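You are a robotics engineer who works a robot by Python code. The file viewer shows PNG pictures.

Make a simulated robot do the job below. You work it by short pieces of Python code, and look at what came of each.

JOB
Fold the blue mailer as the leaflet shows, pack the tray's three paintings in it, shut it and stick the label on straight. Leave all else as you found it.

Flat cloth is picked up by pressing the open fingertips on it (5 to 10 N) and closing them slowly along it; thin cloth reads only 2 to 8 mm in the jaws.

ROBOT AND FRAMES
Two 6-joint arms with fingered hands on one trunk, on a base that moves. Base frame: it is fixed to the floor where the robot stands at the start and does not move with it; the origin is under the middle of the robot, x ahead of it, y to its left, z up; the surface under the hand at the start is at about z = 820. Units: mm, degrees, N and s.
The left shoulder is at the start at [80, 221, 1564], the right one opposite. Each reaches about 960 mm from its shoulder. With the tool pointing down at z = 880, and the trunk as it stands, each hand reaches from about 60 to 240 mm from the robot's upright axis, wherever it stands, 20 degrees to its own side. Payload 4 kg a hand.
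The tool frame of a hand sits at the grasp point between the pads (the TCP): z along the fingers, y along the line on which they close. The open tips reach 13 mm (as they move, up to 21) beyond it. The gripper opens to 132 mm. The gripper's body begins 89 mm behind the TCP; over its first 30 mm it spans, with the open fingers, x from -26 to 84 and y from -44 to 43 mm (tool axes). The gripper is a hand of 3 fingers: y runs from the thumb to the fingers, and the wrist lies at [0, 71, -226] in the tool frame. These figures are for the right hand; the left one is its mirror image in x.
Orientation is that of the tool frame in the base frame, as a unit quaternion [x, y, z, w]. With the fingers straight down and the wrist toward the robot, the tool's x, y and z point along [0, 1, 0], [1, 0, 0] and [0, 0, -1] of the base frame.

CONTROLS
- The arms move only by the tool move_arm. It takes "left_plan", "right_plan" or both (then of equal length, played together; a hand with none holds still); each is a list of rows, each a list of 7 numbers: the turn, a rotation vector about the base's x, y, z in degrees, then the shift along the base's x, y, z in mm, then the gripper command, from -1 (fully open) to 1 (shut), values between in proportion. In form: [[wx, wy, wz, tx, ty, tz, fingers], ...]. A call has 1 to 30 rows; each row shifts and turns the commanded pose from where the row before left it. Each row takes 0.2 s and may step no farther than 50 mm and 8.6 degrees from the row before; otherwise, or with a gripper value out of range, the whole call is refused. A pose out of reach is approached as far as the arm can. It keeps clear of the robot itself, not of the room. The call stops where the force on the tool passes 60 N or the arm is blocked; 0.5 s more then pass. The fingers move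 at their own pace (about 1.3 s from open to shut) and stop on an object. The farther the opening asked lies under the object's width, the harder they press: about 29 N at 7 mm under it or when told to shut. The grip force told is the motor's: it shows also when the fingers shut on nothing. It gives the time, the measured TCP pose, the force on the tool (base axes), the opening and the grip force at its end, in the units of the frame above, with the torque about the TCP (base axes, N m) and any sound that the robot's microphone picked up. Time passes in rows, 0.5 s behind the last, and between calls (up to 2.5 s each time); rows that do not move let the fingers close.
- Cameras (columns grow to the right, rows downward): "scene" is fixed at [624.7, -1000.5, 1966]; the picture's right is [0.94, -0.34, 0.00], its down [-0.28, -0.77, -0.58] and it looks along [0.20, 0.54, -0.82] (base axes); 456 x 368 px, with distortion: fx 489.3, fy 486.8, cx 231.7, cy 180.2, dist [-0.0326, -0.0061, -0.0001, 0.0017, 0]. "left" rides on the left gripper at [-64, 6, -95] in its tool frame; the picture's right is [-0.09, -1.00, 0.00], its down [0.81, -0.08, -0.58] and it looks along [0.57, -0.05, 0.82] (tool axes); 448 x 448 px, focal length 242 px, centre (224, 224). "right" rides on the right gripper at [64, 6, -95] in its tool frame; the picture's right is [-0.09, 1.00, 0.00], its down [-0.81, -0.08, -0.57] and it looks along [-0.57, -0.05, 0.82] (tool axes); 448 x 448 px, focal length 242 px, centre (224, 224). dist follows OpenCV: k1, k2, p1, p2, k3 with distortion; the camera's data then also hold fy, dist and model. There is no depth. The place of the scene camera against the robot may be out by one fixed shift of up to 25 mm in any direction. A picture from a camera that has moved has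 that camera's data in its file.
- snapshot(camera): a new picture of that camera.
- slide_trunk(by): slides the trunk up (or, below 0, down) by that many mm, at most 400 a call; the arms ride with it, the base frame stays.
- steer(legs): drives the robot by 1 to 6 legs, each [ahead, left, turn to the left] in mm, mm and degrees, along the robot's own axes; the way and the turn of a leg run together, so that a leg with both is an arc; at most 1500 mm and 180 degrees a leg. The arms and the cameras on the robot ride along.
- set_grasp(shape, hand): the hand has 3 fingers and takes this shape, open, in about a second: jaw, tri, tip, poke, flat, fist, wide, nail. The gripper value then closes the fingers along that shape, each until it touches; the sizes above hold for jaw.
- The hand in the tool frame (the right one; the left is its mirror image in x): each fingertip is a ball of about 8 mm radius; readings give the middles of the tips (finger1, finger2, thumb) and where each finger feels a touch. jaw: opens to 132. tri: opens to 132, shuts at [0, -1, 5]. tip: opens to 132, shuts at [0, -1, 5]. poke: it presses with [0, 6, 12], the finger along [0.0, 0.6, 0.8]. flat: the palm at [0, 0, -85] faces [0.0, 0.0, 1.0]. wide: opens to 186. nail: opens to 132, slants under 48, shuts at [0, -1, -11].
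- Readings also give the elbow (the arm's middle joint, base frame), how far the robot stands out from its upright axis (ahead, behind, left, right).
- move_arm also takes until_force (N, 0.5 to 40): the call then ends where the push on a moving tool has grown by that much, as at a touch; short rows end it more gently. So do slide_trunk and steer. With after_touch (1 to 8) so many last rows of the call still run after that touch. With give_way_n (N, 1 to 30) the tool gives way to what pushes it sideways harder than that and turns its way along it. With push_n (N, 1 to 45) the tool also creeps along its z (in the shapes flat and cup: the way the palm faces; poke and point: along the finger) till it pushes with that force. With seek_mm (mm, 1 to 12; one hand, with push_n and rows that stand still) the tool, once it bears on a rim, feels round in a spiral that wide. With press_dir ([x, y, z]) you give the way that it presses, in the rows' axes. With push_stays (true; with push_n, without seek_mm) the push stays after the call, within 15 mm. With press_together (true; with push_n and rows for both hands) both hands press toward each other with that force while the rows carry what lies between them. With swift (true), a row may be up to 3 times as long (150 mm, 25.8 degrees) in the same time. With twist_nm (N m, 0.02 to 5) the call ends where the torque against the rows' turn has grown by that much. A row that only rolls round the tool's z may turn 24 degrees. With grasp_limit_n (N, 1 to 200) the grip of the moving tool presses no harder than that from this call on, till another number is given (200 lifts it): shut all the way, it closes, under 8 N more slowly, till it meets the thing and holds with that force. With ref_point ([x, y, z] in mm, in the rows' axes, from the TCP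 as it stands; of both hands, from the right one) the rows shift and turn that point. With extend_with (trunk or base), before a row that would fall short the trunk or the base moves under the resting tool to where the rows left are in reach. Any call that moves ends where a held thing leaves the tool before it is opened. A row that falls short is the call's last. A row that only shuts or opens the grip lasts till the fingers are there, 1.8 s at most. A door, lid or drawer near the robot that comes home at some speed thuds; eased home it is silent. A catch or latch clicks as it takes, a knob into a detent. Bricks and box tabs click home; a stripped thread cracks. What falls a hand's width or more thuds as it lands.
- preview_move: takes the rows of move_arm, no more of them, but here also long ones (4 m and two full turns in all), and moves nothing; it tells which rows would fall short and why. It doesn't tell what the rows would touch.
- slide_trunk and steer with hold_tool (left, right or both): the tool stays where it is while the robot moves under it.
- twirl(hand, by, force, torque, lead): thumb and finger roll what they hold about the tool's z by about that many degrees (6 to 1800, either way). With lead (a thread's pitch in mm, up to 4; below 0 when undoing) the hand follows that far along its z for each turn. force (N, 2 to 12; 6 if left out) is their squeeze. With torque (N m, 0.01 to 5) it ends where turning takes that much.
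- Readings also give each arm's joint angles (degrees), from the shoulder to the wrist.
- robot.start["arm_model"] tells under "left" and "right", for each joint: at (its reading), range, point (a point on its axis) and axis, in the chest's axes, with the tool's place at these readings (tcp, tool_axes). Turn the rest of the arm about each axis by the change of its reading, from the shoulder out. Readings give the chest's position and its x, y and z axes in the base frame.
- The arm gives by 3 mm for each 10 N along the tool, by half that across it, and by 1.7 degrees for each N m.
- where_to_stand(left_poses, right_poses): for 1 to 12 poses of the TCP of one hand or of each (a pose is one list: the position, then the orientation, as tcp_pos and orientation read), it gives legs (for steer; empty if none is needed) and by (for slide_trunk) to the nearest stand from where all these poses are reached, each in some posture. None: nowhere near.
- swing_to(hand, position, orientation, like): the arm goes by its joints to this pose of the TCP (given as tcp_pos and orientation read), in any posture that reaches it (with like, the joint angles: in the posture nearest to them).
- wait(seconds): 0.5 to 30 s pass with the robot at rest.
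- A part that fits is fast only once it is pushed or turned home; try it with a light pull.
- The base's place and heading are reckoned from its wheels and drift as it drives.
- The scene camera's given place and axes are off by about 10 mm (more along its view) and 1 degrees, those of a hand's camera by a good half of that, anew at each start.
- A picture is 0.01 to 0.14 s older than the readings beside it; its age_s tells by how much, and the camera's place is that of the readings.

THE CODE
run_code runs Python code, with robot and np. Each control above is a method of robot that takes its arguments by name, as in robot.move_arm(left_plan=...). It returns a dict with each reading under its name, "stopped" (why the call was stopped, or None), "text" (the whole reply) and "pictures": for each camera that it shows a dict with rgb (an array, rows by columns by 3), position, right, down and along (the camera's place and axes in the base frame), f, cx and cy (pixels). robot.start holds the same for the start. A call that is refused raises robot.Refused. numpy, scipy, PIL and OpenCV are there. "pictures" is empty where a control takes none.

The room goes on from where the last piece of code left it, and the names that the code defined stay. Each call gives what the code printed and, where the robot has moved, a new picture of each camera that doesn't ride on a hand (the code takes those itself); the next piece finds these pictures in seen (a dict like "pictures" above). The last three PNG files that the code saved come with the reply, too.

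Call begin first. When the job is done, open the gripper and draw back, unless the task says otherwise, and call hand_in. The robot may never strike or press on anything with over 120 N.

Request:
begin()

```text
The code runs in /workdir/runs/start0.
clock: 0.0
left_tcp_pos: [565.9, 241.0, 916.8]
left_orientation: [0.707, 0.707, 0.0, 0.0]
left_force: [0.6, 1.0, 1.0]
left_wrist_torque: [0.0, -0.01, -0.01]
left_grip_width: 131.8
left_grasp_force: 0.1
left_shape: jaw
left_fingertips: [[-12.4, 73.8, 5.3], [11.9, 73.8, 4.6], [-0.2, -75.5, 4.3]]
left_joint angles: [2.1, 31.9, 0.0, 44.0, -1.5, -115.7, -2.3]
left_elbow: [311.0, 229.3, 1264.2]
right_tcp_pos: [567.2, -257.6, 917.7]
right_orientation: [0.707, 0.707, -0.001, -0.001]
right_force: [0.9, 0.5, 0.1]
right_wrist_torque: [0.0, -0.03, 0.0]
right_grip_width: 132.1
right_grasp_force: 0.0
right_shape: jaw
right_fingertips: [[12.0, 73.9, 4.6], [-11.8, 73.7, 5.4], [-0.1, -75.2, 3.5]]
right_joint angles: [3.7, 32.5, 0.0, 43.0, -2.6, -115.3, -3.9]
right_elbow: [311.8, -234.0, 1269.3]
trunk travel left (down, up): [-816.0, 24.0]
robot x, y, heading: [2.2, -1.6, -0.1]
stands out: [694.0, 290.0, 295.0, 298.0]
chest position: [4.0, -0.1, 1563.6]
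chest axes: [[1.0, 0.0, -0.0033], [0.0, 1.0, 0.0], [0.0033, 0.0, 1.0]]
at 0 s; pictures: scene
```

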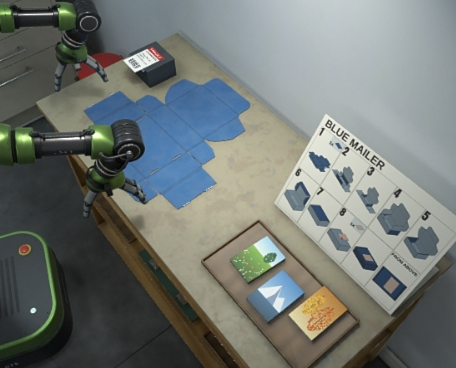

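```python
from PIL import Image
import cv2, json
print(robot.start.keys())
print(robot.start['arm_model'])
def save(p,name,s=2):
    im=Image.fromarray(np.asarray(p['rgb'],dtype=np.uint8))
    im=im.resize((int(im.width*s),int(im.height*s)),Image.LANCZOS); im.save(name)
P={}
for c in ['scene','left','right']:
    r=robot.snapshot(camera=c)
    P[c]=r['pictures'][c]
    print(r['text'])
    print({k:v for k,v in P[c].items() if k!='rgb'})
    save(P[c],c+'.png',3 if c=='scene' else 2)
```

```text
dict_keys(['stopped', 'text', 'clock', 'left_tcp_pos', 'left_orientation', 'left_force', 'left_wrist_torque', 'left_grip_width', 'left_grasp_force', 'left_shape', 'left_fingertips', 'left_joint angles', 'left_elbow', 'right_tcp_pos', 'right_orientation', 'right_force', 'right_wrist_torque', 'right_grip_width', 'right_grasp_force', 'right_shape', 'right_fingertips', 'right_joint angles', 'right_elbow', 'trunk travel left (down, up)', 'robot x, y, heading', 'stands out', 'chest position', 'chest axes', 'pictures', 'arm_model'])
{'left': {'at': [2.11, 31.9, 0.0, 44.02, -1.52, -115.73, -2.3], 'range': [[-107.0, 107.0], [-66.0, 124.0], [0.0, 0.0], [2.0, 147.0], [-164.0, 164.0], [-115.0, 115.0], [-172.0, 172.0]], 'point': [[74.5, 220.9, 104.0], [74.8, 220.9, 0.4], [134.6, 223.1, -94.9], [306.0, 229.4, -297.2], [403.1, 233.0, -360.3], [628.7, 241.3, -416.1], [584.0, 241.3, -470.0]], 'axis': [[-0.0033, 0.0, 1.0], [0.0369, -0.9993, 0.0002], [0.0, 0.0, 0.0], [0.0369, -0.9993, 0.0002], [-0.9701, -0.0358, 0.2401], [0.0305, -0.9992, -0.0257], [0.6381, -0.0003, 0.77]], 'slides': [False, False, False, False, False, False, False], 'tcp': [559.4, 241.3, -642.1], 'tool_axes': [[0.0003, 1.0, 0.0001], [1.0, -0.0003, 0.0061], [0.0061, 0.0001, -1.0]]}, 'right': {'at': [3.66, 32.48, 0.0, 43.03, -2.59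, -115.31, -3.92], 'range': [[-107.0, 107.0], [-66.0, 124.0], [0.0, 0.0], [2.0, 147.0], [-164.0, 164.0], [-115.0, 115.0], [-172.0, 172.0]], 'point': [[74.5, -220.8, 104.0], [74.8, -220.8, 0.4], [135.4, -224.6, -94.3], [308.7, -235.7, -294.8], [405.2, -241.8, -358.6], [630.1, -256.2, -416.0], [585.4, -256.2, -469.9]], 'axis': [[0.0033, 0.0, -1.0], [-0.0638, -0.998, -0.0002], [0.0, 0.0, 0.0], [-0.0638, -0.998, -0.0002], [0.967, -0.0618, -0.247], [-0.0526, -0.9977, 0.0436], [-0.6386, 0.0, -0.7695]], 'slides': [False, False, False, False, False, False, False], 'tcp': [560.6, -256.2, -642.0], 'tool_axes': [[0.0, 1.0, 0.0001], [1.0, 0.0, 0.0054], [0.0054, 0.0001, -1.0]]}}
taken
{'position': array([  624.7, -1000.5,  1966. ]), 'right': array([ 0.9393, -0.343 ,  0.    ]), 'down': array([-0.2799, -0.7666, -0.5779]), 'along': array([ 0.1982,  0.5429, -0.8161]), 'f': 489.3, 'cx': 231.7, 'cy': 180.2, 'fy': 486.8, 'dist': array([-0.0326, -0.0061, -0.0001,  0.0017,  0.    ]), 'model': 'radial', 'age_s': 0.054}
taken
{'position': array([ 571.9,  179.4, 1012.6]), 'right': array([-0.9955, -0.0944,  0.0016]), 'down': array([-0.0763,  0.8141,  0.5758]), 'along': array([-0.0555,  0.5731, -0.8175]), 'f': 242.0, 'cx': 224.0, 'cy': 224.0, 'age_s': 0.024}
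taken
{'position': array([ 573.2, -193.4, 1013.7]), 'right': array([ 0.9956, -0.0935, -0.0024]), 'down': array([-0.0751, -0.8147,  0.575 ]), 'along': array([-0.0556, -0.5723, -0.8182]), 'f': 242.0, 'cx': 224.0, 'cy': 224.0, 'age_s': 0.055}
at 0 s; pictures: scene.png, left.png, right.png
```

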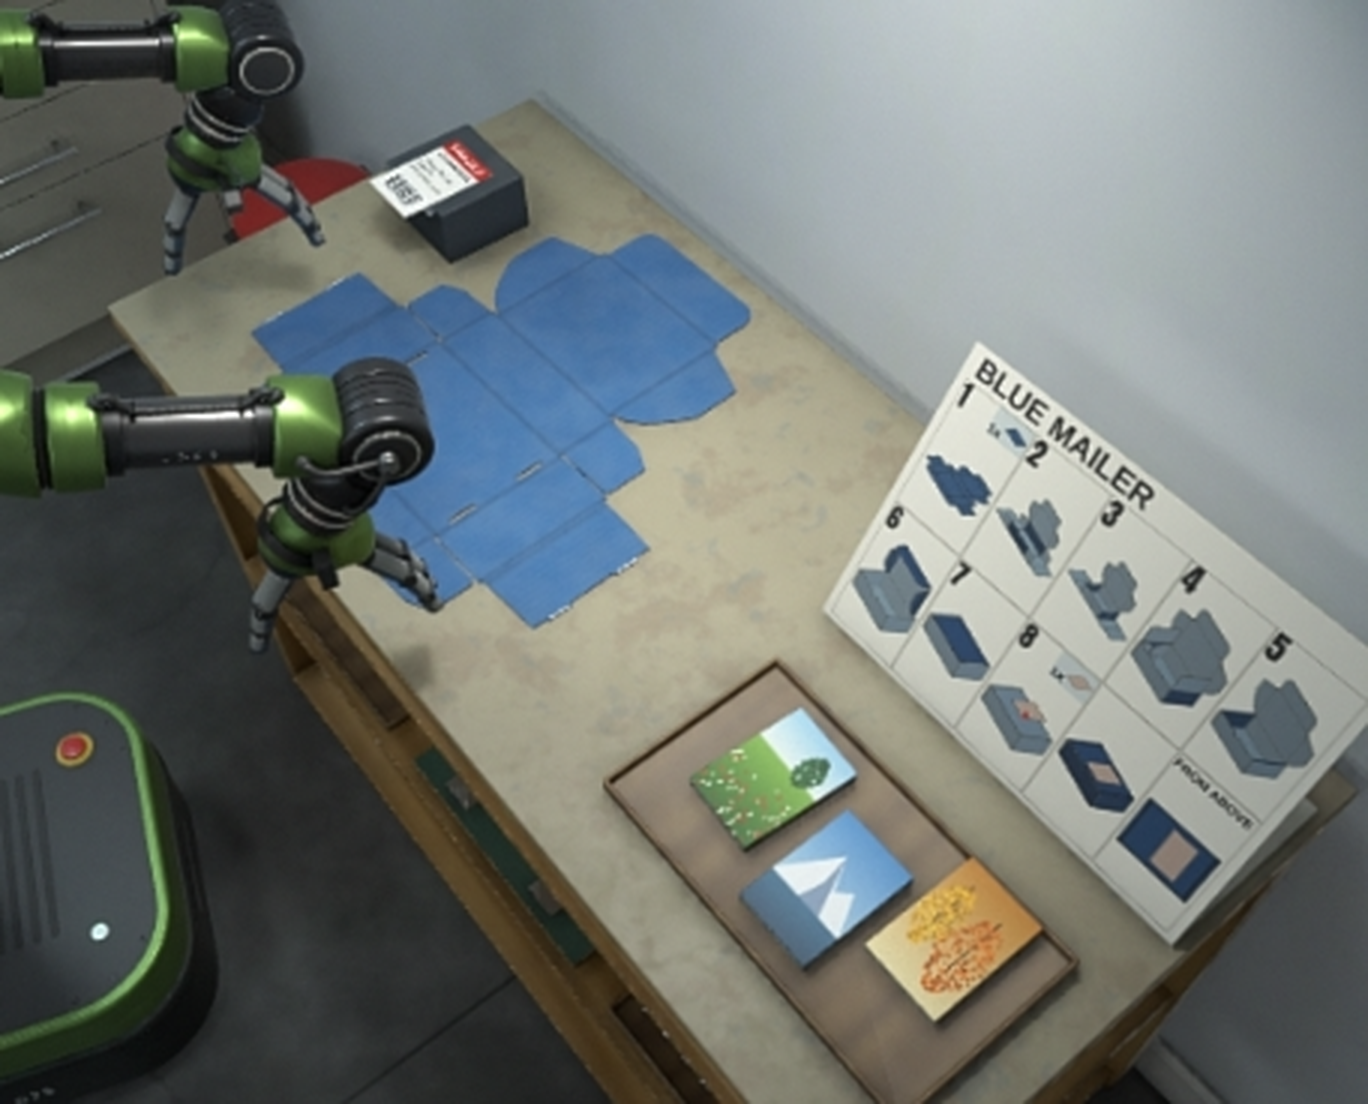

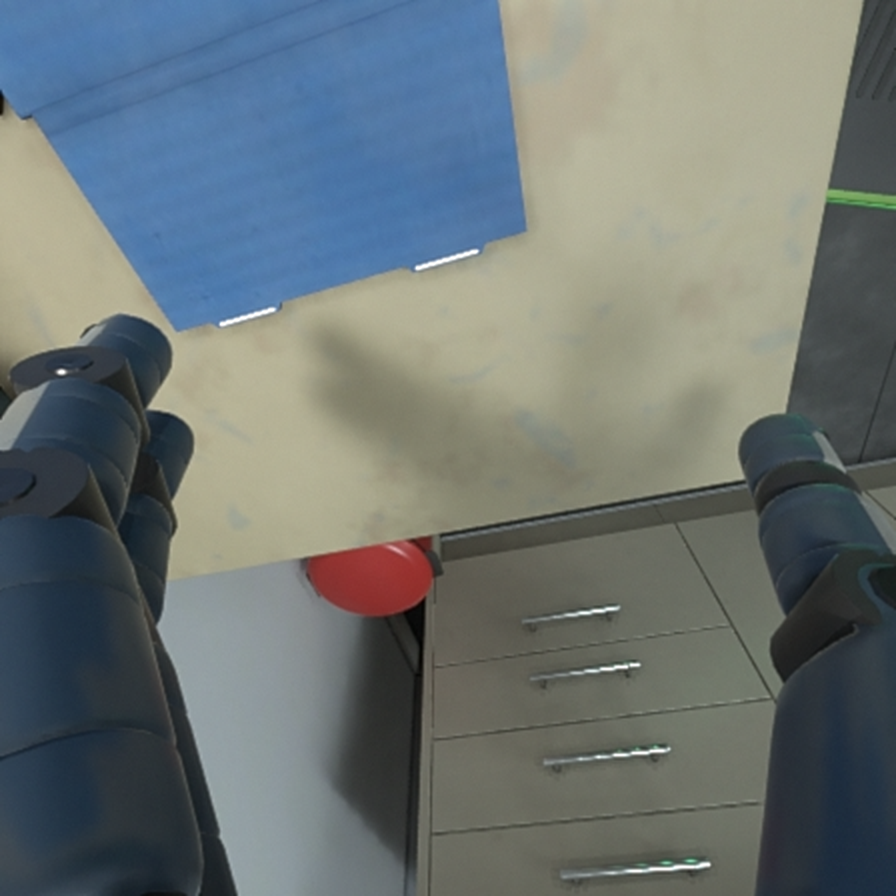

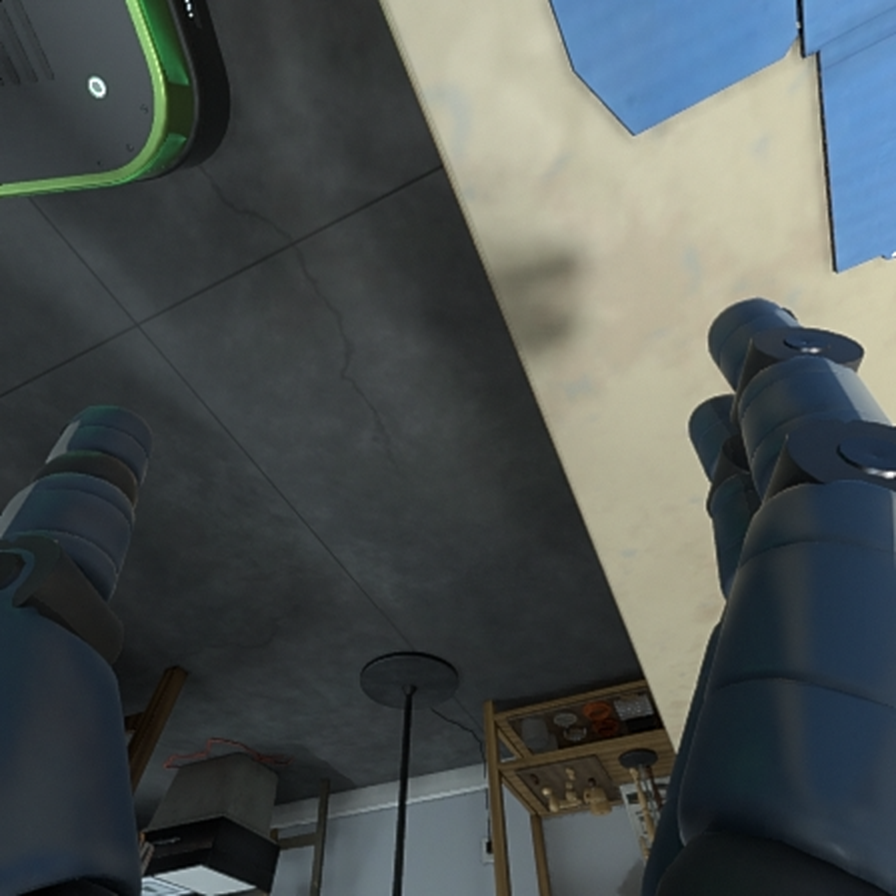

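```python
from scipy.spatial.transform import Rotation as Rot
import time
def proj(p,X):
    X=np.asarray(X,float); d=X-p['position']
    x=d@p['right']; y=d@p['down']; z=d@p['along']
    xn=x/z; yn=y/z
    if 'dist' in p:
        k1,k2,p1,p2,k3=p['dist']; r2=xn*xn+yn*yn
        f=1+k1*r2+k2*r2*r2+k3*r2**3
        xd=xn*f+2*p1*xn*yn+p2*(r2+2*xn*xn); yd=yn*f+p1*(r2+2*yn*yn)+2*p2*xn*yn
        xn,yn=xd,yd
    u=p['f']*xn+p['cx']; v=p.get('fy',p['f'])*yn+p['cy']
    u=np.where(z>1,u,-1e4); v=np.where(z>1,v,-1e4)
    return np.stack([u,v],-1)
def ray(p,u,v):
    xn=(u-p['cx'])/p['f']; yn=(v-p['cy'])/p.get('fy',p['f'])
    if 'dist' in p:
        K=np.array([[p['f'],0,p['cx']],[0,p['fy'],p['cy']],[0,0,1]])
        xn,yn=cv2.undistortPoints(np.array([[[u,v]]],float),K,np.array(p['dist'],float))[0,0]
    d=p['along']+xn*p['right']+yn*p['down']; return d/np.linalg.norm(d)
def onz(p,u,v,z):
    d=ray(p,u,v); return p['position']+d*(z-p['position'][2])/d[2]
def ortho(p,x0,x1,y0,y1,z,s=1.0,name=None,grid=50):
    # up = +x, left = +y
    xs=x1-np.arange(int((x1-x0)*s))/s; ys=y1-np.arange(int((y1-y0)*s))/s
    Xg,Yg=np.meshgrid(xs,ys,indexing='ij')
    uv=proj(p,np.stack([Xg,Yg,np.full_like(Xg,z)],-1)).astype(np.float32)
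    im=cv2.remap(np.asarray(p['rgb'],np.uint8),uv[...,0]-0.5,uv[...,1]-0.5,cv2.INTER_CUBIC)
    if grid:
        for x in range(int(np.ceil(x0/grid))*grid,int(x1),grid):
            r=int((x1-x)*s); im[r,::4]=(255,255,0); cv2.putText(im,str(x),(2,r-2),0,0.4,(255,0,0),1)
        for y in range(int(np.ceil(y0/grid))*grid,int(y1),grid):
            c=min(int((y1-y)*s),im.shape[1]-1); im[::4,c]=(255,255,0); cv2.putText(im,str(y),(c+2,12),0,0.4,(255,0,0),1)
    if name: Image.fromarray(im).save(name)
    return im
ortho(P['scene'],400,1400,-1050,500,820,0.9,'o.png',100)
im=Image.fromarray(P['scene']['rgb']).crop((265,105,456,320)).resize((191*6,215*6),Image.LANCZOS); im.save('leaf.png')
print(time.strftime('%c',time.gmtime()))
```

```text
Traceback (most recent call last):
  File "code2", line 37, in <module>
    ortho(P['scene'],400,1400,-1050,500,820,0.9,'o.png',100)
    ~~~~~^^^^^^^^^^^^^^^^^^^^^^^^^^^^^^^^^^^^^^^^^^^^^^^^^^^
  File "code2", line 32, in ortho
    r=int((x1-x)*s); im[r,::4]=(255,255,0); cv2.putText(im,str(x),(2,r-2),0,0.4,(255,0,0),1)
                     ~~^^^^^^^
IndexError: index 900 is out of bounds for axis 0 with size 900
at 0 s; pictures: none, as the robot has not moved
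```

```python
def ortho(p,x0,x1,y0,y1,z,s=1.0,name=None,grid=50):
    # up = +x, left = +y
    xs=x1-np.arange(int((x1-x0)*s))/s; ys=y1-np.arange(int((y1-y0)*s))/s
    Xg,Yg=np.meshgrid(xs,ys,indexing='ij')
    uv=proj(p,np.stack([Xg,Yg,np.full_like(Xg,z)],-1)).astype(np.float32)
    im=cv2.remap(np.asarray(p['rgb'],np.uint8),uv[...,0]-0.5,uv[...,1]-0.5,cv2.INTER_CUBIC)
    if grid:
        for x in range(int(np.ceil(x0/grid))*grid,int(x1),grid):
            r=min(int((x1-x)*s),im.shape[0]-1); im[r,::4]=(255,255,0); cv2.putText(im,str(x),(2,r-2),0,0.4,(255,0,0),1)
        for y in range(int(np.ceil(y0/grid))*grid,int(y1),grid):
            c=min(int((y1-y)*s),im.shape[1]-1); im[::4,c]=(255,255,0); cv2.putText(im,str(y),(c+2,12),0,0.4,(255,0,0),1)
    if name: Image.fromarray(im).save(name)
    return im
ortho(P['scene'],400,1400,-1050,500,820,0.9,'o.png',100)
im=Image.fromarray(P['scene']['rgb']).crop((265,105,456,320)).resize((191*6,215*6),Image.LANCZOS); im.save('leaf.png')
```

```text
at 0 s; pictures: o.png, leaf.png
```

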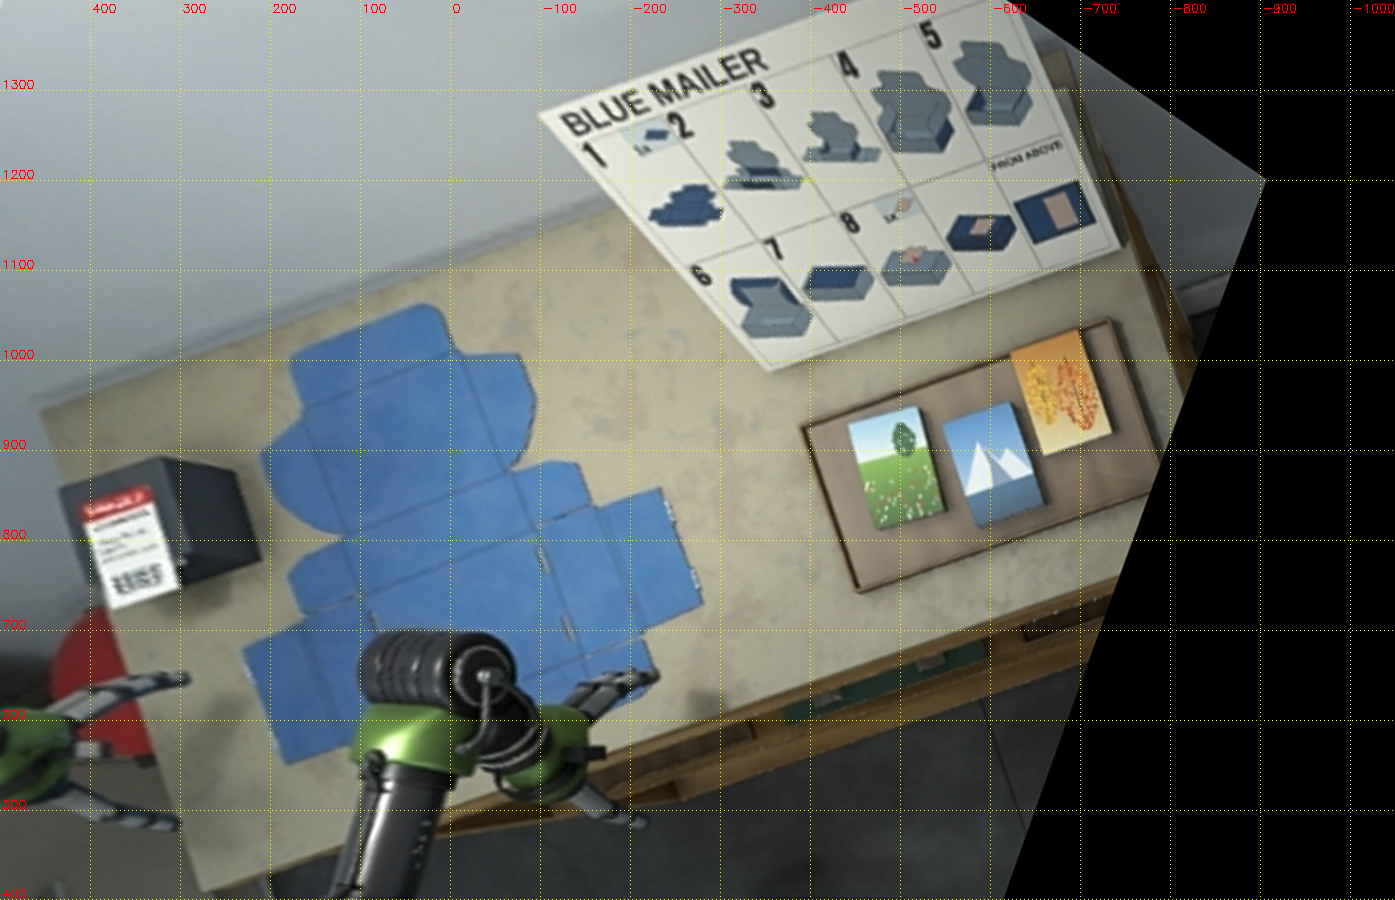

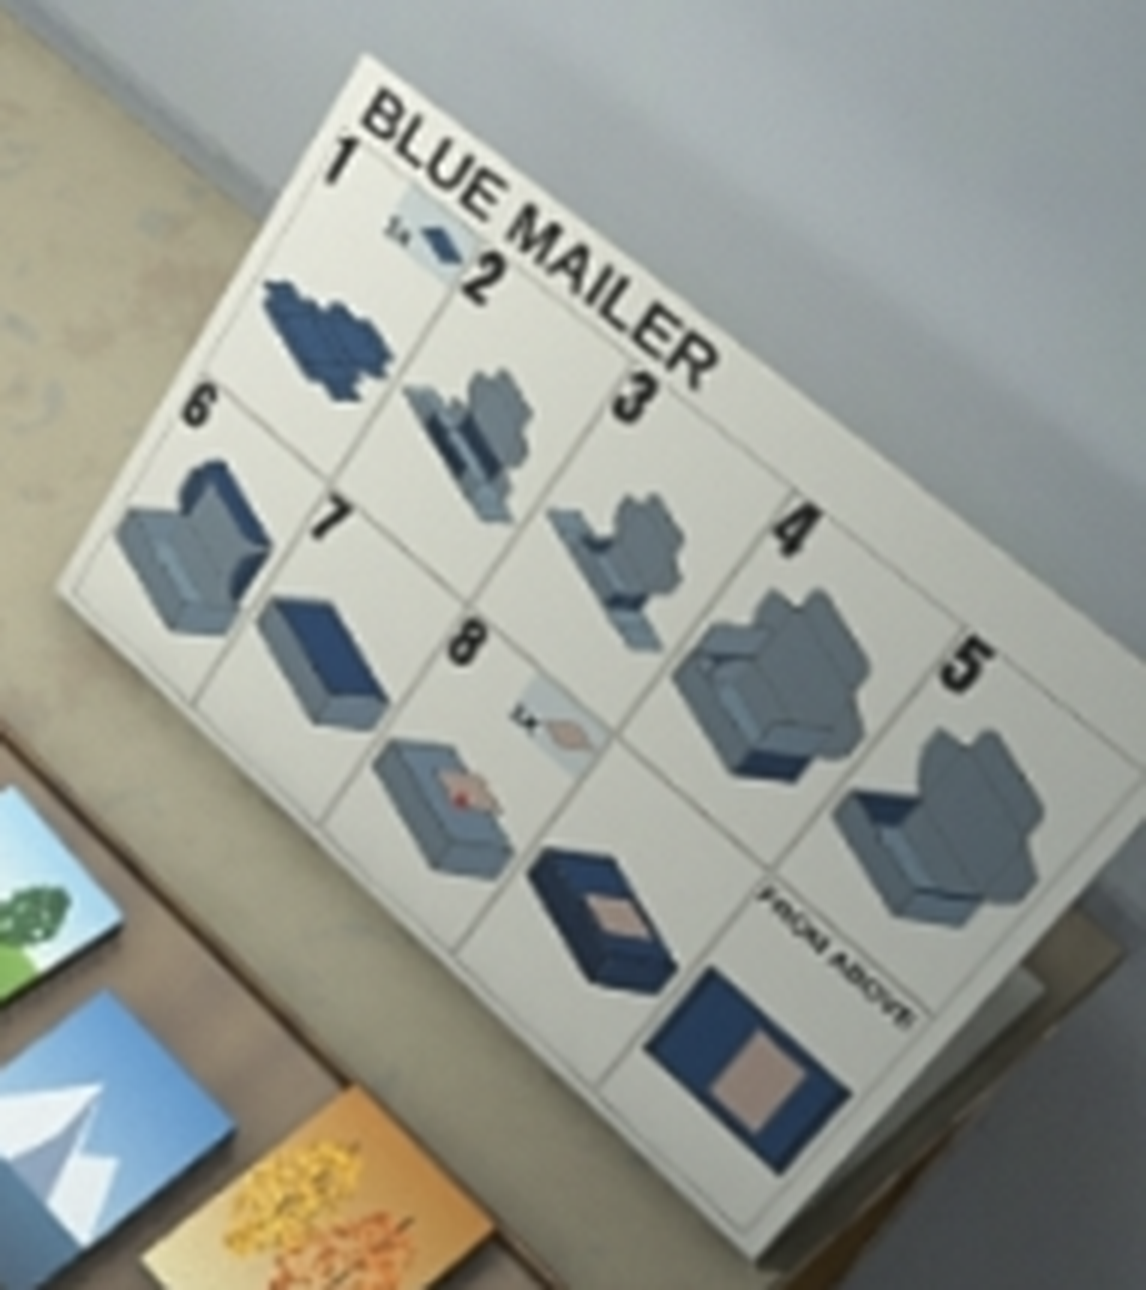

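```python
from scipy.optimize import least_squares
AM=robot.start['arm_model']
R=dict(robot.start)
def upd(r):
    global R
    for k,v in r.items():
        if k not in('pictures',): R[k]=v
    return r
def pose(h):
    return np.array(R[h+'_tcp_pos'],float), Rot.from_quat(R[h+'_orientation'])
def chest():
    return np.array(R['chest position'],float), np.array(R['chest axes'],float).T
JI=[0,1,3,4,5,6]
def fk_c(h,q):
    m=AM[h]; Rm=np.eye(3); t=np.zeros(3); pts=[]
    for i in range(7):
        pts.append(Rm@np.array(m['point'][i])+t)
        if i==2: continue
        a=np.array(m['axis'][i]); a=a/np.linalg.norm(a); p=np.array(m['point'][i])
        Ri=Rot.from_rotvec(a*np.radians(q[i]-m['at'][i])).as_matrix()
        t=Rm@(p-Ri@p)+t; Rm=Rm@Ri
    return Rm@np.array(m['tcp'])+t, Rm@np.array(m['tool_axes']).T, np.array(pts)
def fk(h,q,ch=None):
    c,C=ch or chest(); p,M,pts=fk_c(h,q); return c+C@p, C@M, c+pts@C.T
for h in['left','right']:
    print(fk(h,R[h+'_joint angles']), pose(h)[0])
print(robot.preview_move(left_plan=[[0,0,0,0,0,150,-1]],right_plan=[[0,0,0,0,0,150,-1]])['text'])
print([m for m in dir(robot) if not m.startswith('_')])
```

```text
(array([561.28493389, 241.03355131, 919.52834196]), array([[ 4.03337776e-04,  1.00001955e+00,  2.98681907e-03],
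       [ 9.99999941e-01, -4.02025757e-04, -2.35586317e-04],
       [-2.36209570e-04,  2.98694374e-03, -1.00001957e+00]]), array([[  78.8432    ,  220.8       , 1667.35415   ],
       [  78.80132   ,  220.80000731, 1563.75316   ],
       [ 138.28721307,  222.98962515, 1468.25582   ],
       [ 309.02072003,  229.25982679, 1265.3902    ],
       [ 405.8909881 ,  232.84210011, 1201.93592892],
       [ 631.28855707,  241.10203836, 1145.31272266],
       [ 586.42072933,  241.08863636, 1091.55185166]])) [565.9 241.  916.8]
(array([ 562.53585566, -256.71584181,  919.77615153]), array([[ 9.15006162e-04,  1.00001742e+00,  2.08896463e-03],
       [ 9.99999544e-01, -9.13865728e-04, -2.92372525e-04],
       [-2.90458988e-04,  2.08923102e-03, -1.00001781e+00]]), array([[  78.8432    , -220.9       , 1667.35415   ],
       [  78.80132001, -220.89997076, 1563.75316   ],
       [ 139.11919612, -224.74419421, 1468.87427184],
       [ 311.81978547, -235.96924051, 1267.86278067],
       [ 408.09379442, -242.13573972, 1203.72749228],
       [ 632.78413814, -256.69195088, 1145.54602785],
       [ 587.90568888, -256.6718815 , 1091.79402522]])) [ 567.2 -257.6  917.7]
left hand would fall short: row 1 (row 1: joint 5 at its end (1 is at the shoulder); short by 150.0 mm and 0.0 degrees; no clear posture reaches the last pose from here; with extend_with the robot looks for a place from which the rows are in reach)
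right hand would fall short: row 1 (row 1: joint 5 at its end (1 is at the shoulder); short by 149.0 mm and 0.0 degrees; no clear posture reaches the last pose from here; it does with the base 424.0 mm ahead and 424.0 to the left; with extend_with the robot looks for a place from which the rows are in reach)
left fingertips at the last pose, as now bent (base frame): [[638.0, 229.0, 1064.0], [638.0, 253.0, 1064.0], [489.0, 241.0, 1065.0]]
right fingertips at the last pose, as now bent (base frame): [[639.0, -244.0, 1064.0], [639.0, -268.0, 1064.0], [490.0, -256.0, 1065.0]]
['Refused', 'start']
at 0 s; pictures: scene
```

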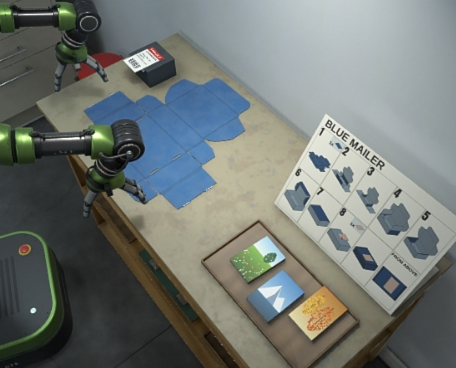

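```python
def ik(h,p,M,q0=None,ch=None,margin=0):
    m=AM[h]; q0=np.array(R[h+'_joint angles'] if q0 is None else q0,float)
    lo=np.array([m['range'][i][0]+margin for i in JI]); hi=np.array([m['range'][i][1]-margin for i in JI])
    def full(x):
        q=np.zeros(7); q[JI]=x; return q
    def f(x):
        pp,MM,_=fk(h,full(x),ch)
        return np.r_[pp-p, 300*Rot.from_matrix(MM@M.T).as_rotvec()]
    s=least_squares(f,np.clip(q0[JI],lo+1e-3,hi-1e-3),bounds=(lo,hi),max_nfev=60)
    return full(s.x), np.linalg.norm(s.fun)
def Rz(a): return Rot.from_euler('z',a,degrees=True)
def Ry(a): return Rot.from_euler('y',a,degrees=True)
def Rx(a): return Rot.from_euler('x',a,degrees=True)
DOWN=Rot.from_matrix(np.array([[0,1,0],[1,0,0],[0,0,-1]]).T)
G={'left':-1.0,'right':-1.0}
def brief(r,hs=('left','right')):
    s=''
    for h in hs:
        s+=f"{h[0].upper()} p={np.round(r[h+'_tcp_pos'],1).tolist()} F={r[h+'_force']} w={r[h+'_grip_width']} g={r[h+'_grasp_force']} q={np.round(r[h+'_joint angles']).astype(int).tolist()}\n"
    ex={k:v for k,v in r.items() if k not in robot.start and k!='pictures'}
    print(s+f"t={r['clock']} stopped={r['stopped']} {ex if ex else ''}")
def rows_to(p0,r0,p1,r1,n,g0,g1=None):
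    dv=(r1*r0.inv()).as_rotvec(degrees=True)/n; dp=(np.asarray(p1,float)-p0)/n
    if g1 is None: g1=g0
    return [list(map(float,[*dv,*dp,g0+(g1-g0)*(i+1)/n])) for i in range(n)]
def go(left=None,right=None,step=30,astep=6,quiet=False,**kw):
    # each target: (pos or None, Rot or None[, grip])
    T={h:t for h,t in(('left',left),('right',right)) if t is not None}
    n=1;D={}
    for h,t in T.items():
        p0,r0=pose(h); p1=p0 if t[0] is None else np.asarray(t[0],float); r1=r0 if t[1] is None else t[1]
        g=t[2] if len(t)>2 and t[2] is not None else G[h]
        D[h]=(p0,r0,p1,r1,g)
        n=max(n,int(np.ceil(np.linalg.norm(p1-p0)/step)),int(np.ceil(np.degrees((r1*r0.inv()).magnitude())/astep)))
    plans={h+'_plan':rows_to(d[0],d[1],d[2],d[3],n,d[4]) for h,d in D.items()}
    for h,d in D.items(): G[h]=d[4]
    for i in range(0,n,30):
        r=upd(robot.move_arm(**{k:v[i:i+30] for k,v in plans.items()},**kw))
        if r['stopped']: break
    if not quiet: brief(r,list(T))
    return r
def snap(c,name=None,s=2):
    r=robot.snapshot(camera=c); p=r['pictures'][c]; P[c]=p
    if name: save(p,name,s)
    return p
pl,_=pose('left'); pr,_=pose('right')
r=go(left=(pl+[0,0,40],Ry(-30)*DOWN),right=(pr+[0,0,40],Ry(-30)*DOWN))
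print(r['text'])
r=go(left=(pl+[-40,0,170],Ry(-45)*DOWN),right=(pr+[-40,0,170],Ry(-45)*DOWN))
```

```text
L p=[566.4, 241.7, 918.6] F=[-0.5, 0.3, 0.8] w=131.8 g=0.0 q=[2, 31, 0, 46, -2, -116, -2]
R p=[570.2, -256.4, 921.6] F=[0.1, 0.3, -0.1] w=132.1 g=0.0 q=[4, 27, 0, 54, -2, -116, -4]
t=1.0 stopped=None {'left hand out of reach, approached as far as the arm can': 'row 1 (row 1: joint 5 at its end (1 is at the shoulder); short by 7.0 mm and 4.0 degrees)', "left joints allow a turn about the tool's z of": [170.0, -170.0], "right joints allow a turn about the tool's z of": [0.0, -170.0]}
clock: 1.0
left_tcp_pos: [566.4, 241.7, 918.6]
left_orientation: [0.707, 0.707, 0.007, 0.005]
left_force: [-0.5, 0.3, 0.8]
left_wrist_torque: [-0.02, -0.02, -0.02]
left_grip_width: 131.8
left_grasp_force: 0.0
left_shape: jaw
left_fingertips: [[-12.4, 73.8, 5.3], [11.9, 73.8, 4.6], [-0.2, -75.5, 4.3]]
left_joint angles: [2.1, 31.0, 0.0, 45.8, -1.6, -115.6, -2.2]
left_elbow: [304.9, 229.0, 1262.8]
left hand out of reach, approached as far as the arm can: row 1 (row 1: joint 5 at its end (1 is at the shoulder); short by 7.0 mm and 4.0 degrees)
right_tcp_pos: [570.2, -256.4, 921.6]
right_orientation: [0.706, 0.707, 0.03, 0.032]
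right_force: [0.1, 0.3, -0.1]
right_wrist_torque: [-0.03, -0.01, -0.01]
right_grip_width: 132.1
right_grasp_force: 0.0
right_shape: jaw
right_fingertips: [[12.0, 73.9, 4.6], [-11.8, 73.7, 5.4], [-0.1, -75.2, 3.5]]
right_joint angles: [3.7, 27.2, 0.0, 53.5, -2.4, -115.5, -4.0]
right_elbow: [285.6, -232.6, 1247.8]
left joints allow a turn about the tool's z of: [170.0, -170.0]
right joints allow a turn about the tool's z of: [0.0, -170.0]
trunk travel left (down, up): [-816.0, 24.0]
robot x, y, heading: [2.2, -1.6, -0.1]
stands out: [689.0, 290.0, 295.0, 297.0]
chest position: [4.2, -0.1, 1563.5]
chest axes: [[1.0, 0.0, -0.0035], [0.0, 1.0, 0.0], [0.0035, 0.0, 1.0]]
L p=[566.5, 242.0, 918.9] F=[-0.6, 0.0, -0.3] w=131.8 g=0.1 q=[2, 31, 0, 47, -2, -116, -2]
R p=[569.9, -256.5, 921.7] F=[-0.7, -0.9, -0.7] w=132.1 g=0.1 q=[4, 27, 0, 54, -2, -116, -4]
t=1.8 stopped=None {'left hand out of reach, approached as far as the arm can': 'row 1 (row 1: joint 5 at its end (1 is at the shoulder); short by 21.0 mm and 5.0 degrees)', 'right hand out of reach, approached as far as the arm can': 'row 1 (row 1: joint 5 at its end (1 is at the shoulder); short by 24.0 mm and 5.0 degrees)', "left joints allow a turn about the tool's z of": [170.0, -170.0], "right joints allow a turn about the tool's z of": [180.0, -170.0]}
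at 2 s; pictures: scene
```

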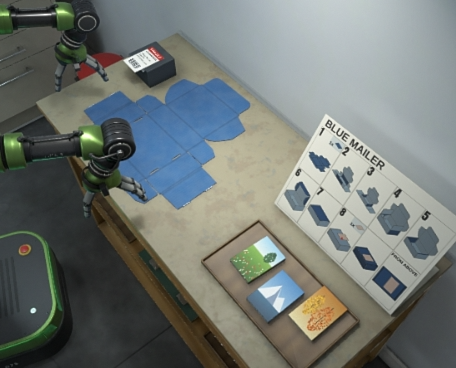

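```python
def jrows(h,q1,n=None,g=None):
    q0=np.array(R[h+'_joint angles'],float); q1=np.array(q1,float)
    g=G[h] if g is None else g
    if n is None:
        n=max(1,int(np.ceil(np.abs(q1-q0).max()/5)))
    rows=[]; pp,MM,_=fk(h,q0)
    for i in range(1,n+1):
        p,M,_=fk(h,q0+(q1-q0)*i/n)
        rows.append(list(map(float,[*Rot.from_matrix(M@MM.T).as_rotvec(degrees=True),*(p-pp),g]))); pp,MM=p,M
    return rows
ql=np.array(R['left_joint angles']); qr=np.array(R['right_joint angles'])
tl=[2,15,0,85,0,-95,0]; tr=[2,15,0,85,0,-95,0]
print(fk('left',tl)[:2])
r=upd(robot.move_arm(left_plan=jrows('left',tl,12),right_plan=jrows('right',tr,12))); brief(r)
```

```text
(array([ 665.06136264,  241.39750596, 1023.8897893 ]), array([[-3.50987129e-02,  7.06712333e-01,  7.06663790e-01],
       [ 9.99383907e-01,  2.48183829e-02,  2.48217827e-02],
       [ 2.74457470e-06,  7.07099646e-01, -7.07147983e-01]]))
L p=[669.1, 240.1, 1026.0] F=[1.0, 0.5, 0.3] w=131.8 g=0.0 q=[2, 15, 0, 86, 0, -96, 0]
R p=[668.1, -240.7, 1023.1] F=[-0.2, 1.2, -0.1] w=132.1 g=0.0 q=[2, 15, 0, 85, 0, -96, 0]
t=5.4 stopped=None {"left joints allow a turn about the tool's z of": [170.0, -170.0], "right joints allow a turn about the tool's z of": [170.0, -170.0]}
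at 5 s; pictures: scene
```

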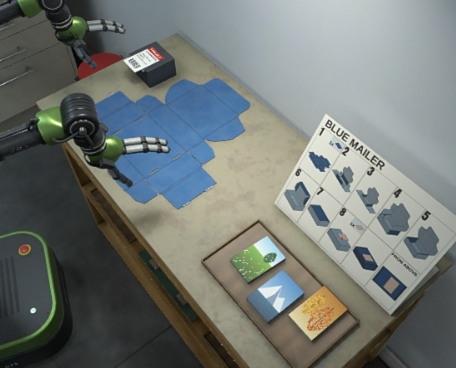

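```python
r=upd(robot.steer(legs=[[0,0,19],[0,-600,0]])); brief(r); print(r['robot x, y, heading'], r['stands out'])
p=snap('scene','s.png',2)
ortho(p,400,1200,-400,500,820,1.3,'o.png',100)
```

```text
L p=[746.9, -99.8, 1025.6] F=[0.4, -0.5, 0.2] w=131.8 g=0.0 q=[2, 15, 0, 85, 0, -96, 0]
R p=[909.0, -552.3, 1022.7] F=[-0.7, -0.8, -0.8] w=132.1 g=0.0 q=[2, 15, 0, 86, 0, -96, 0]
t=9.8 stopped=None 
[201.8, -551.4, 20.1] [737.0, 290.0, 290.0, 299.0]
at 10 s; pictures: scene, s.png, o.png
```

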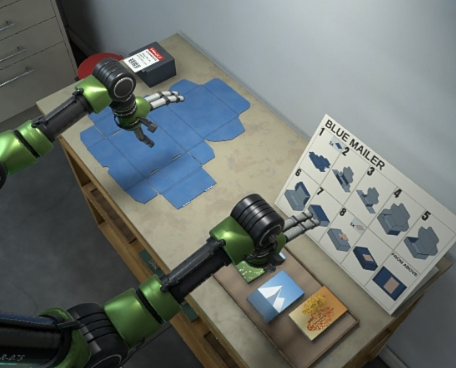

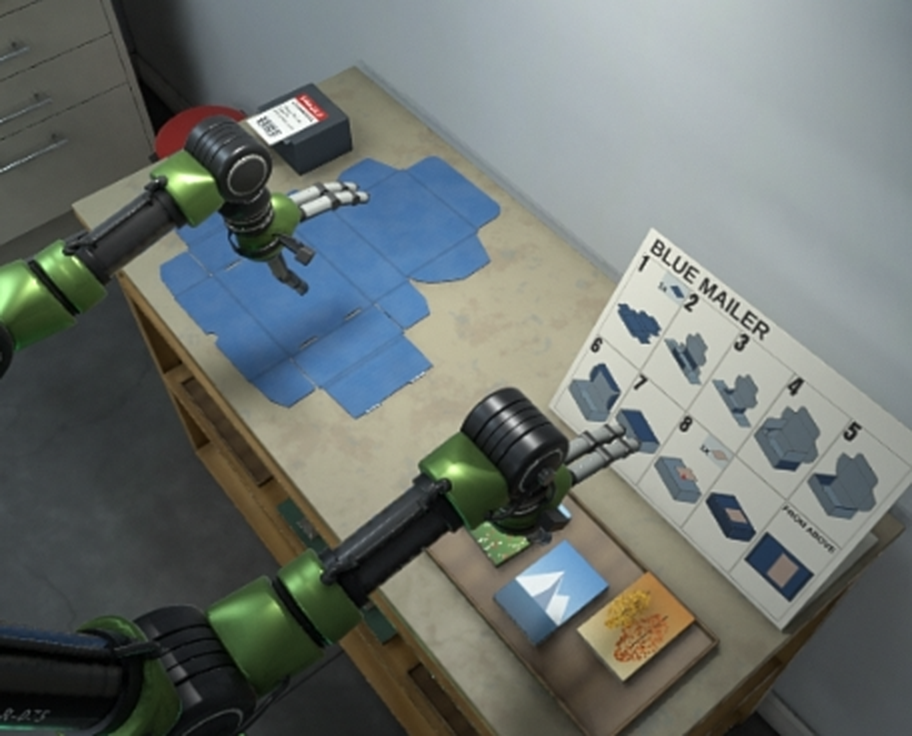

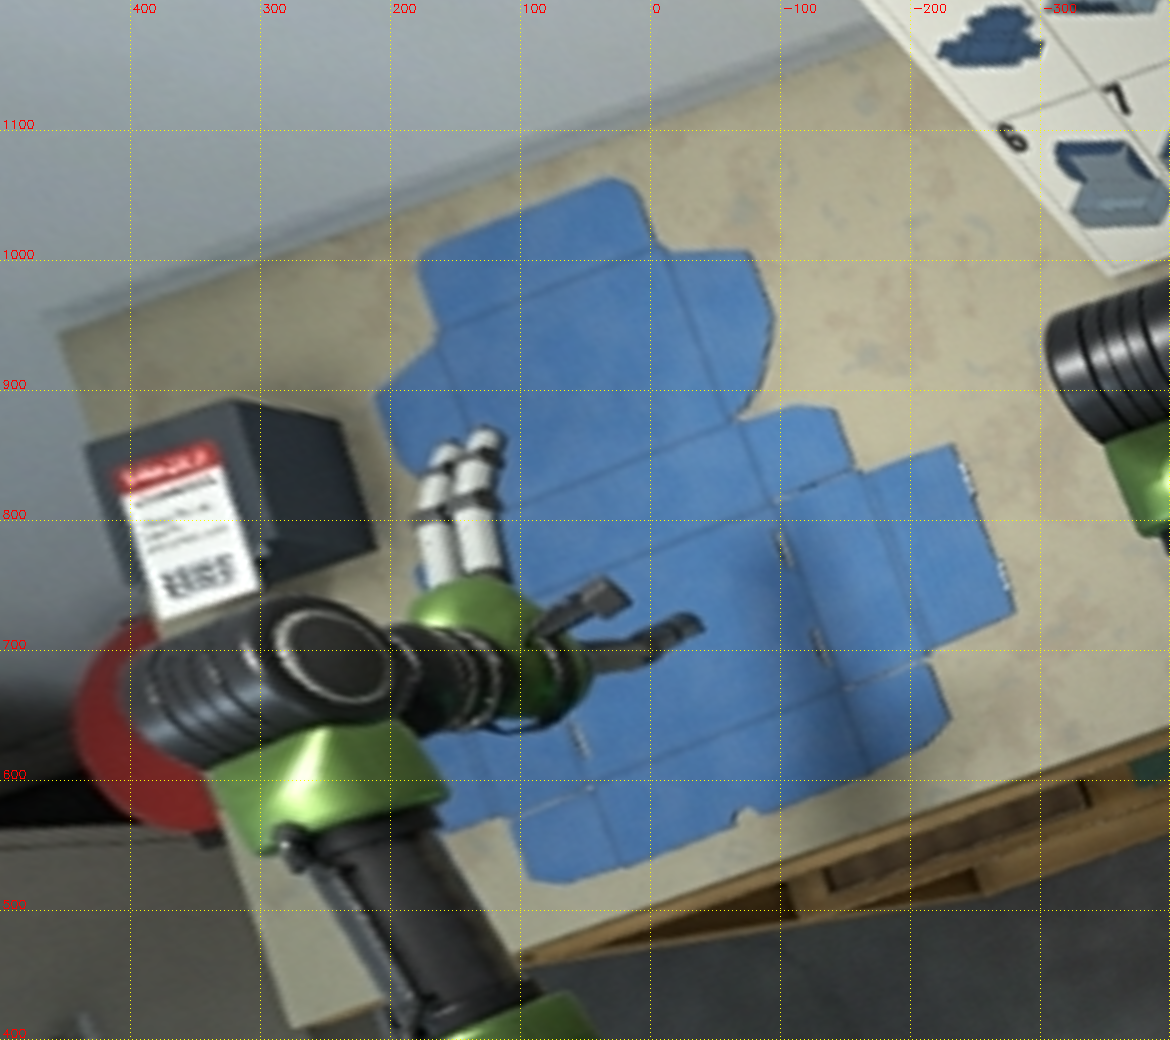

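```python
TH=19.5
def W(u,v,z): return Rz(TH).apply([u,v,z])
def Wi(p): return Rz(-TH).apply(p)
CAM={'right':dict(p=np.array([64,6,-95.]),M=np.array([[-0.09,1,0],[-0.81,-0.08,-0.57],[-0.57,-0.05,0.82]]).T),
     'left':dict(p=np.array([-64,6,-95.]),M=np.array([[-0.09,-1,0],[0.81,-0.08,-0.58],[0.57,-0.05,0.82]]).T)}
for h in CAM:
    p=snap(h); pp,rr=pose(h)
    CAM[h]['p']=rr.inv().apply(p['position']-pp); M=rr.inv().as_matrix()@np.array([p['right'],p['down'],p['along']]).T
    CAM[h]['M']=Rot.from_matrix(M).as_matrix(); print(CAM[h])
def cam_pose(h,cpos,target,roll):
    a=np.asarray(target,float)-cpos; a/=np.linalg.norm(a)
    ref=np.array([0,0,-1.]) if abs(a[2])<0.9 else -W(1,0,0)
    d=ref-a*(a@ref); d/=np.linalg.norm(d); rt=np.cross(d,a)
    Mc=Rot.from_rotvec(a*np.radians(roll)).as_matrix()@np.array([rt,d,a]).T
    M=Mc@CAM[h]['M'].T
    return cpos-M@CAM[h]['p'], M
def look_opts(h,cpos,target,rolls=range(-180,180,20)):
    out=[]
    for ro in rolls:
        p,M=cam_pose(h,np.asarray(cpos,float),target,ro)
        q,e=ik(h,p,M,margin=3)
        if e<1: out.append((np.abs(q-np.array(R[h+'_joint angles'])).max(),ro,q,p,M))
    out.sort(key=lambda t:t[0]); return out
for o in look_opts('right',W(700,-800,1065),W(891,-800,949)): print(round(o[0]),o[1],o[2].round(),Wi(o[3]).round(),Wi(o[4][:,2]).round(2))
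```

```text
{'p': array([ 62.1326508 ,   6.66610483, -92.2442234 ]), 'M': array([[-0.09561457, -0.81317198, -0.574116  ],
       [ 0.9954134 , -0.07627411, -0.05774452],
       [ 0.00316603, -0.57700397,  0.8167352 ]])}
{'p': array([-62.411012  ,   6.46169017, -95.83972111]), 'M': array([[-0.09405392,  0.81407517,  0.57309291],
       [-0.99556631, -0.07763647, -0.05310657],
       [ 0.00126017, -0.57554687,  0.81776782]])}
55 -120 [  6.  45.   0.  31.   2. -66. -56.] [ 794. -798. 1006.] [ 0.55  0.5  -0.67]
58 -140 [  2.  46.   0.  33. -15. -67. -58.] [ 794. -799. 1006.] [ 0.47  0.37 -0.8 ]
59 -100 [ 10.  45.   0.  27.  20. -64. -54.] [ 795. -798. 1007.] [ 0.65  0.57 -0.51]
60 -160 [ -3.  46.   0.  32. -32. -66. -61.] [ 794. -800. 1005.] [ 0.42  0.2  -0.89]
61 -180 [ -7.  46.   0.  29. -49. -64. -61.] [ 794. -800. 1005.] [ 0.4   0.   -0.92]
68 160 [-11.  47.   0.  22. -68. -61. -59.] [ 794. -801. 1006.] [ 0.42 -0.19 -0.89]
72 -80 [ 12.  48.   0.  14.  40. -58. -57.] [ 795. -798. 1007.] [ 0.75  0.57 -0.34]
at 10 s; pictures: none, as the robot has not moved
```

```python
def jgo(left=None,right=None,n=None,quiet=False,**kw):
    T={h:t for h,t in(('left',left),('right',right)) if t is not None}
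    if n is None:
        n=1
        while True:
            ok=True
            for h in T:
                a=np.array(jrows(h,T[h],n))
                if np.linalg.norm(a[:,:3],axis=1).max()>7.5 or np.linalg.norm(a[:,3:6],axis=1).max()>35: ok=False
            if ok: break
            n+=1
    plans={h+'_plan':jrows(h,T[h],n) for h in T}
    for i in range(0,n,30):
        r=upd(robot.move_arm(**{k:v[i:i+30] for k,v in plans.items()},**kw))
        if r['stopped']: break
    if not quiet: brief(r,list(T))
    return r
def brief(r,hs=('left','right')):
    s=''
    for h in hs:
        s+=f"{h[0].upper()} uvz={np.round(Wi(r[h+'_tcp_pos']),1).tolist()} F={np.round(Wi(r[h+'_force']),1).tolist()} w={r[h+'_grip_width']} g={r[h+'_grasp_force']} q={np.round(r[h+'_joint angles']).astype(int).tolist()}\n"
    ex={k:v for k,v in r.items() if k not in robot.start and k!='pictures' and 'allow a turn' not in k}
    print(s+f"t={r['clock']} stopped={r['stopped']} {ex if ex else ''}")
def upright(p,name,s=2):
    # rotate picture so world up is up
    up=np.array([0,0,1.]) if abs(p['along'][2])<0.9 else W(1,0,0)
    ang=np.degrees(np.arctan2(up@p['right'],-(up@p['down'])))
    im=Image.fromarray(np.asarray(p['rgb'],np.uint8)); im=im.resize((int(im.width*s),int(im.height*s)),Image.LANCZOS)
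    im.rotate(ang,Image.BICUBIC,expand=True).save(name)
o=look_opts('right',W(700,-800,1065),W(891,-800,949),[-100])[0]
jgo(right=o[2])
upright(snap('right'),'r.png',2.5)
```

```text
R uvz=[798.9, -794.0, 1005.4] F=[-0.7, -0.3, 0.5] w=132.1 g=0.1 q=[10, 44, 0, 28, 20, -64, -54]
t=12.6 stopped=None
at 13 s; pictures: scene, r.png
```

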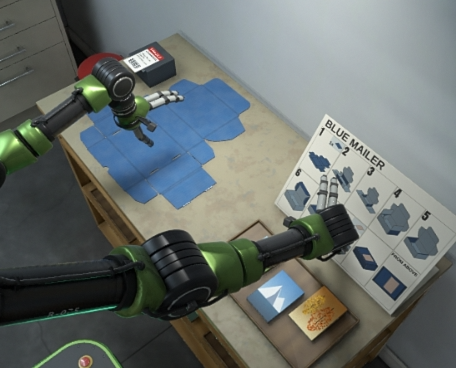

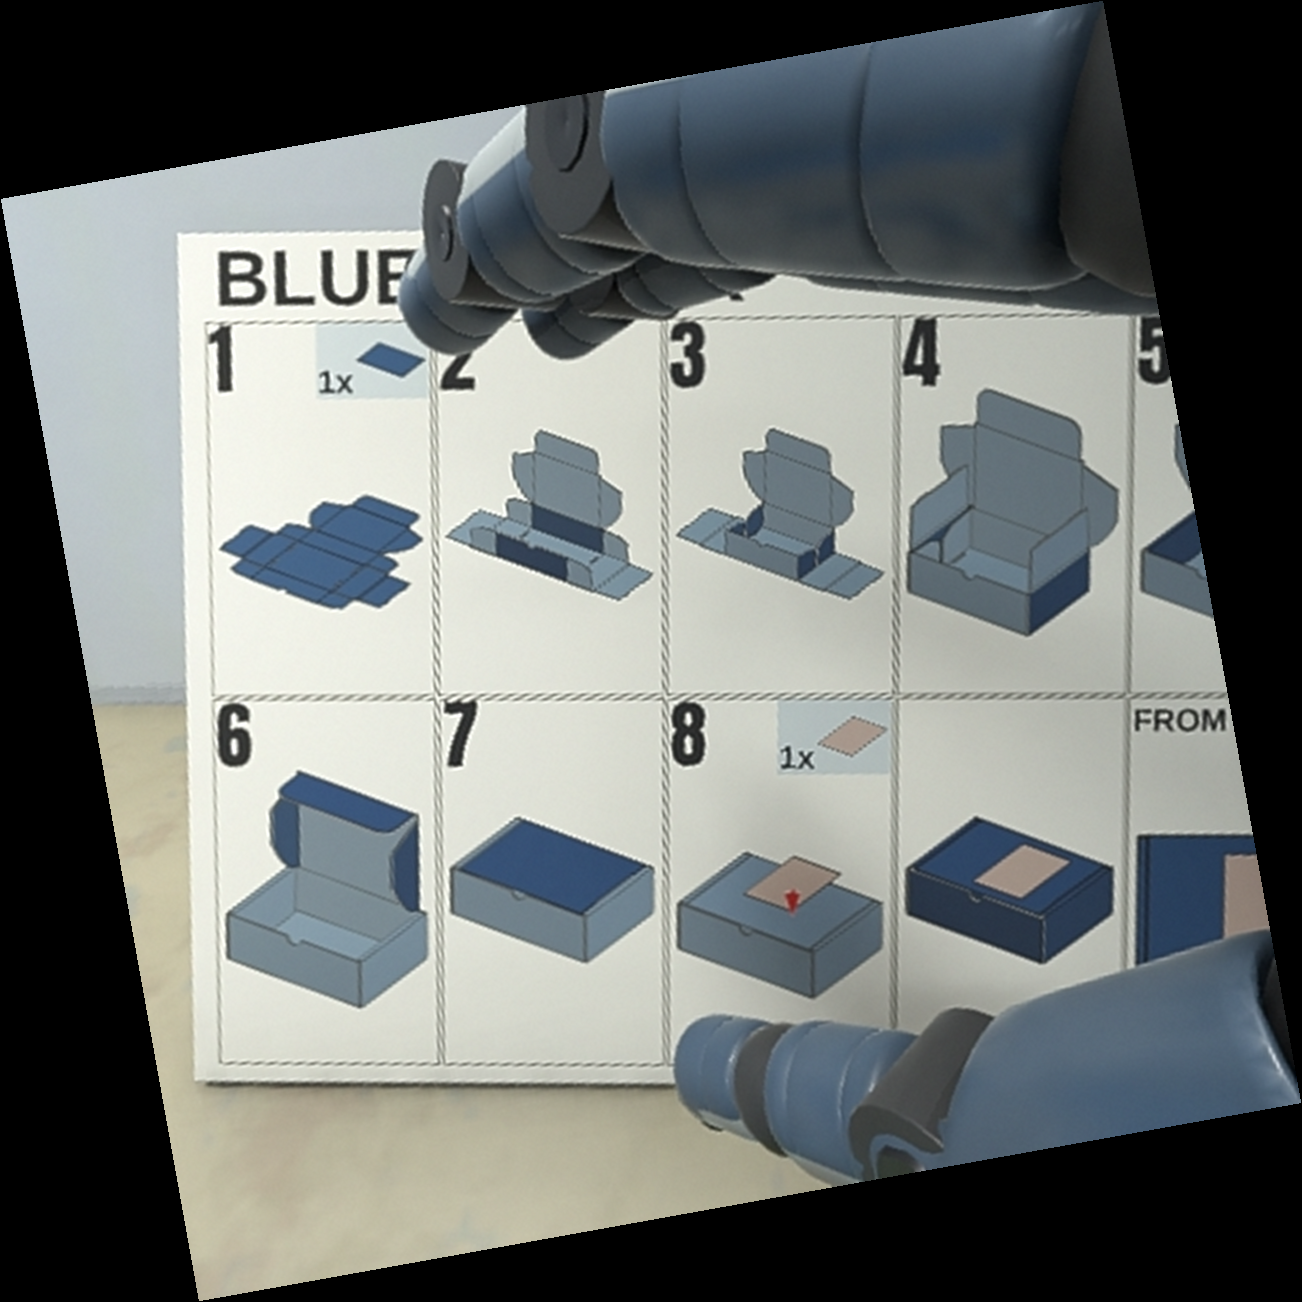

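```python
LEAF1=P['right']
pp,rr=pose('right')
go(right=(pp+W(0,-200,0),rr))
LEAF2=snap('right'); upright(LEAF2,'r.png',2.5)
```

```text
R uvz=[796.3, -852.5, 1008.8] F=[-0.5, 0.6, 0.3] w=132.1 g=0.1 q=[15, 52, 0, 12, 22, -59, -62]
t=13.7 stopped=None {'right hand out of reach, approached as far as the arm can': 'row 3 (row 3: the arm is stretched; short by 29.0 mm and 0.0 degrees)'}
at 14 s; pictures: scene, r.png
```

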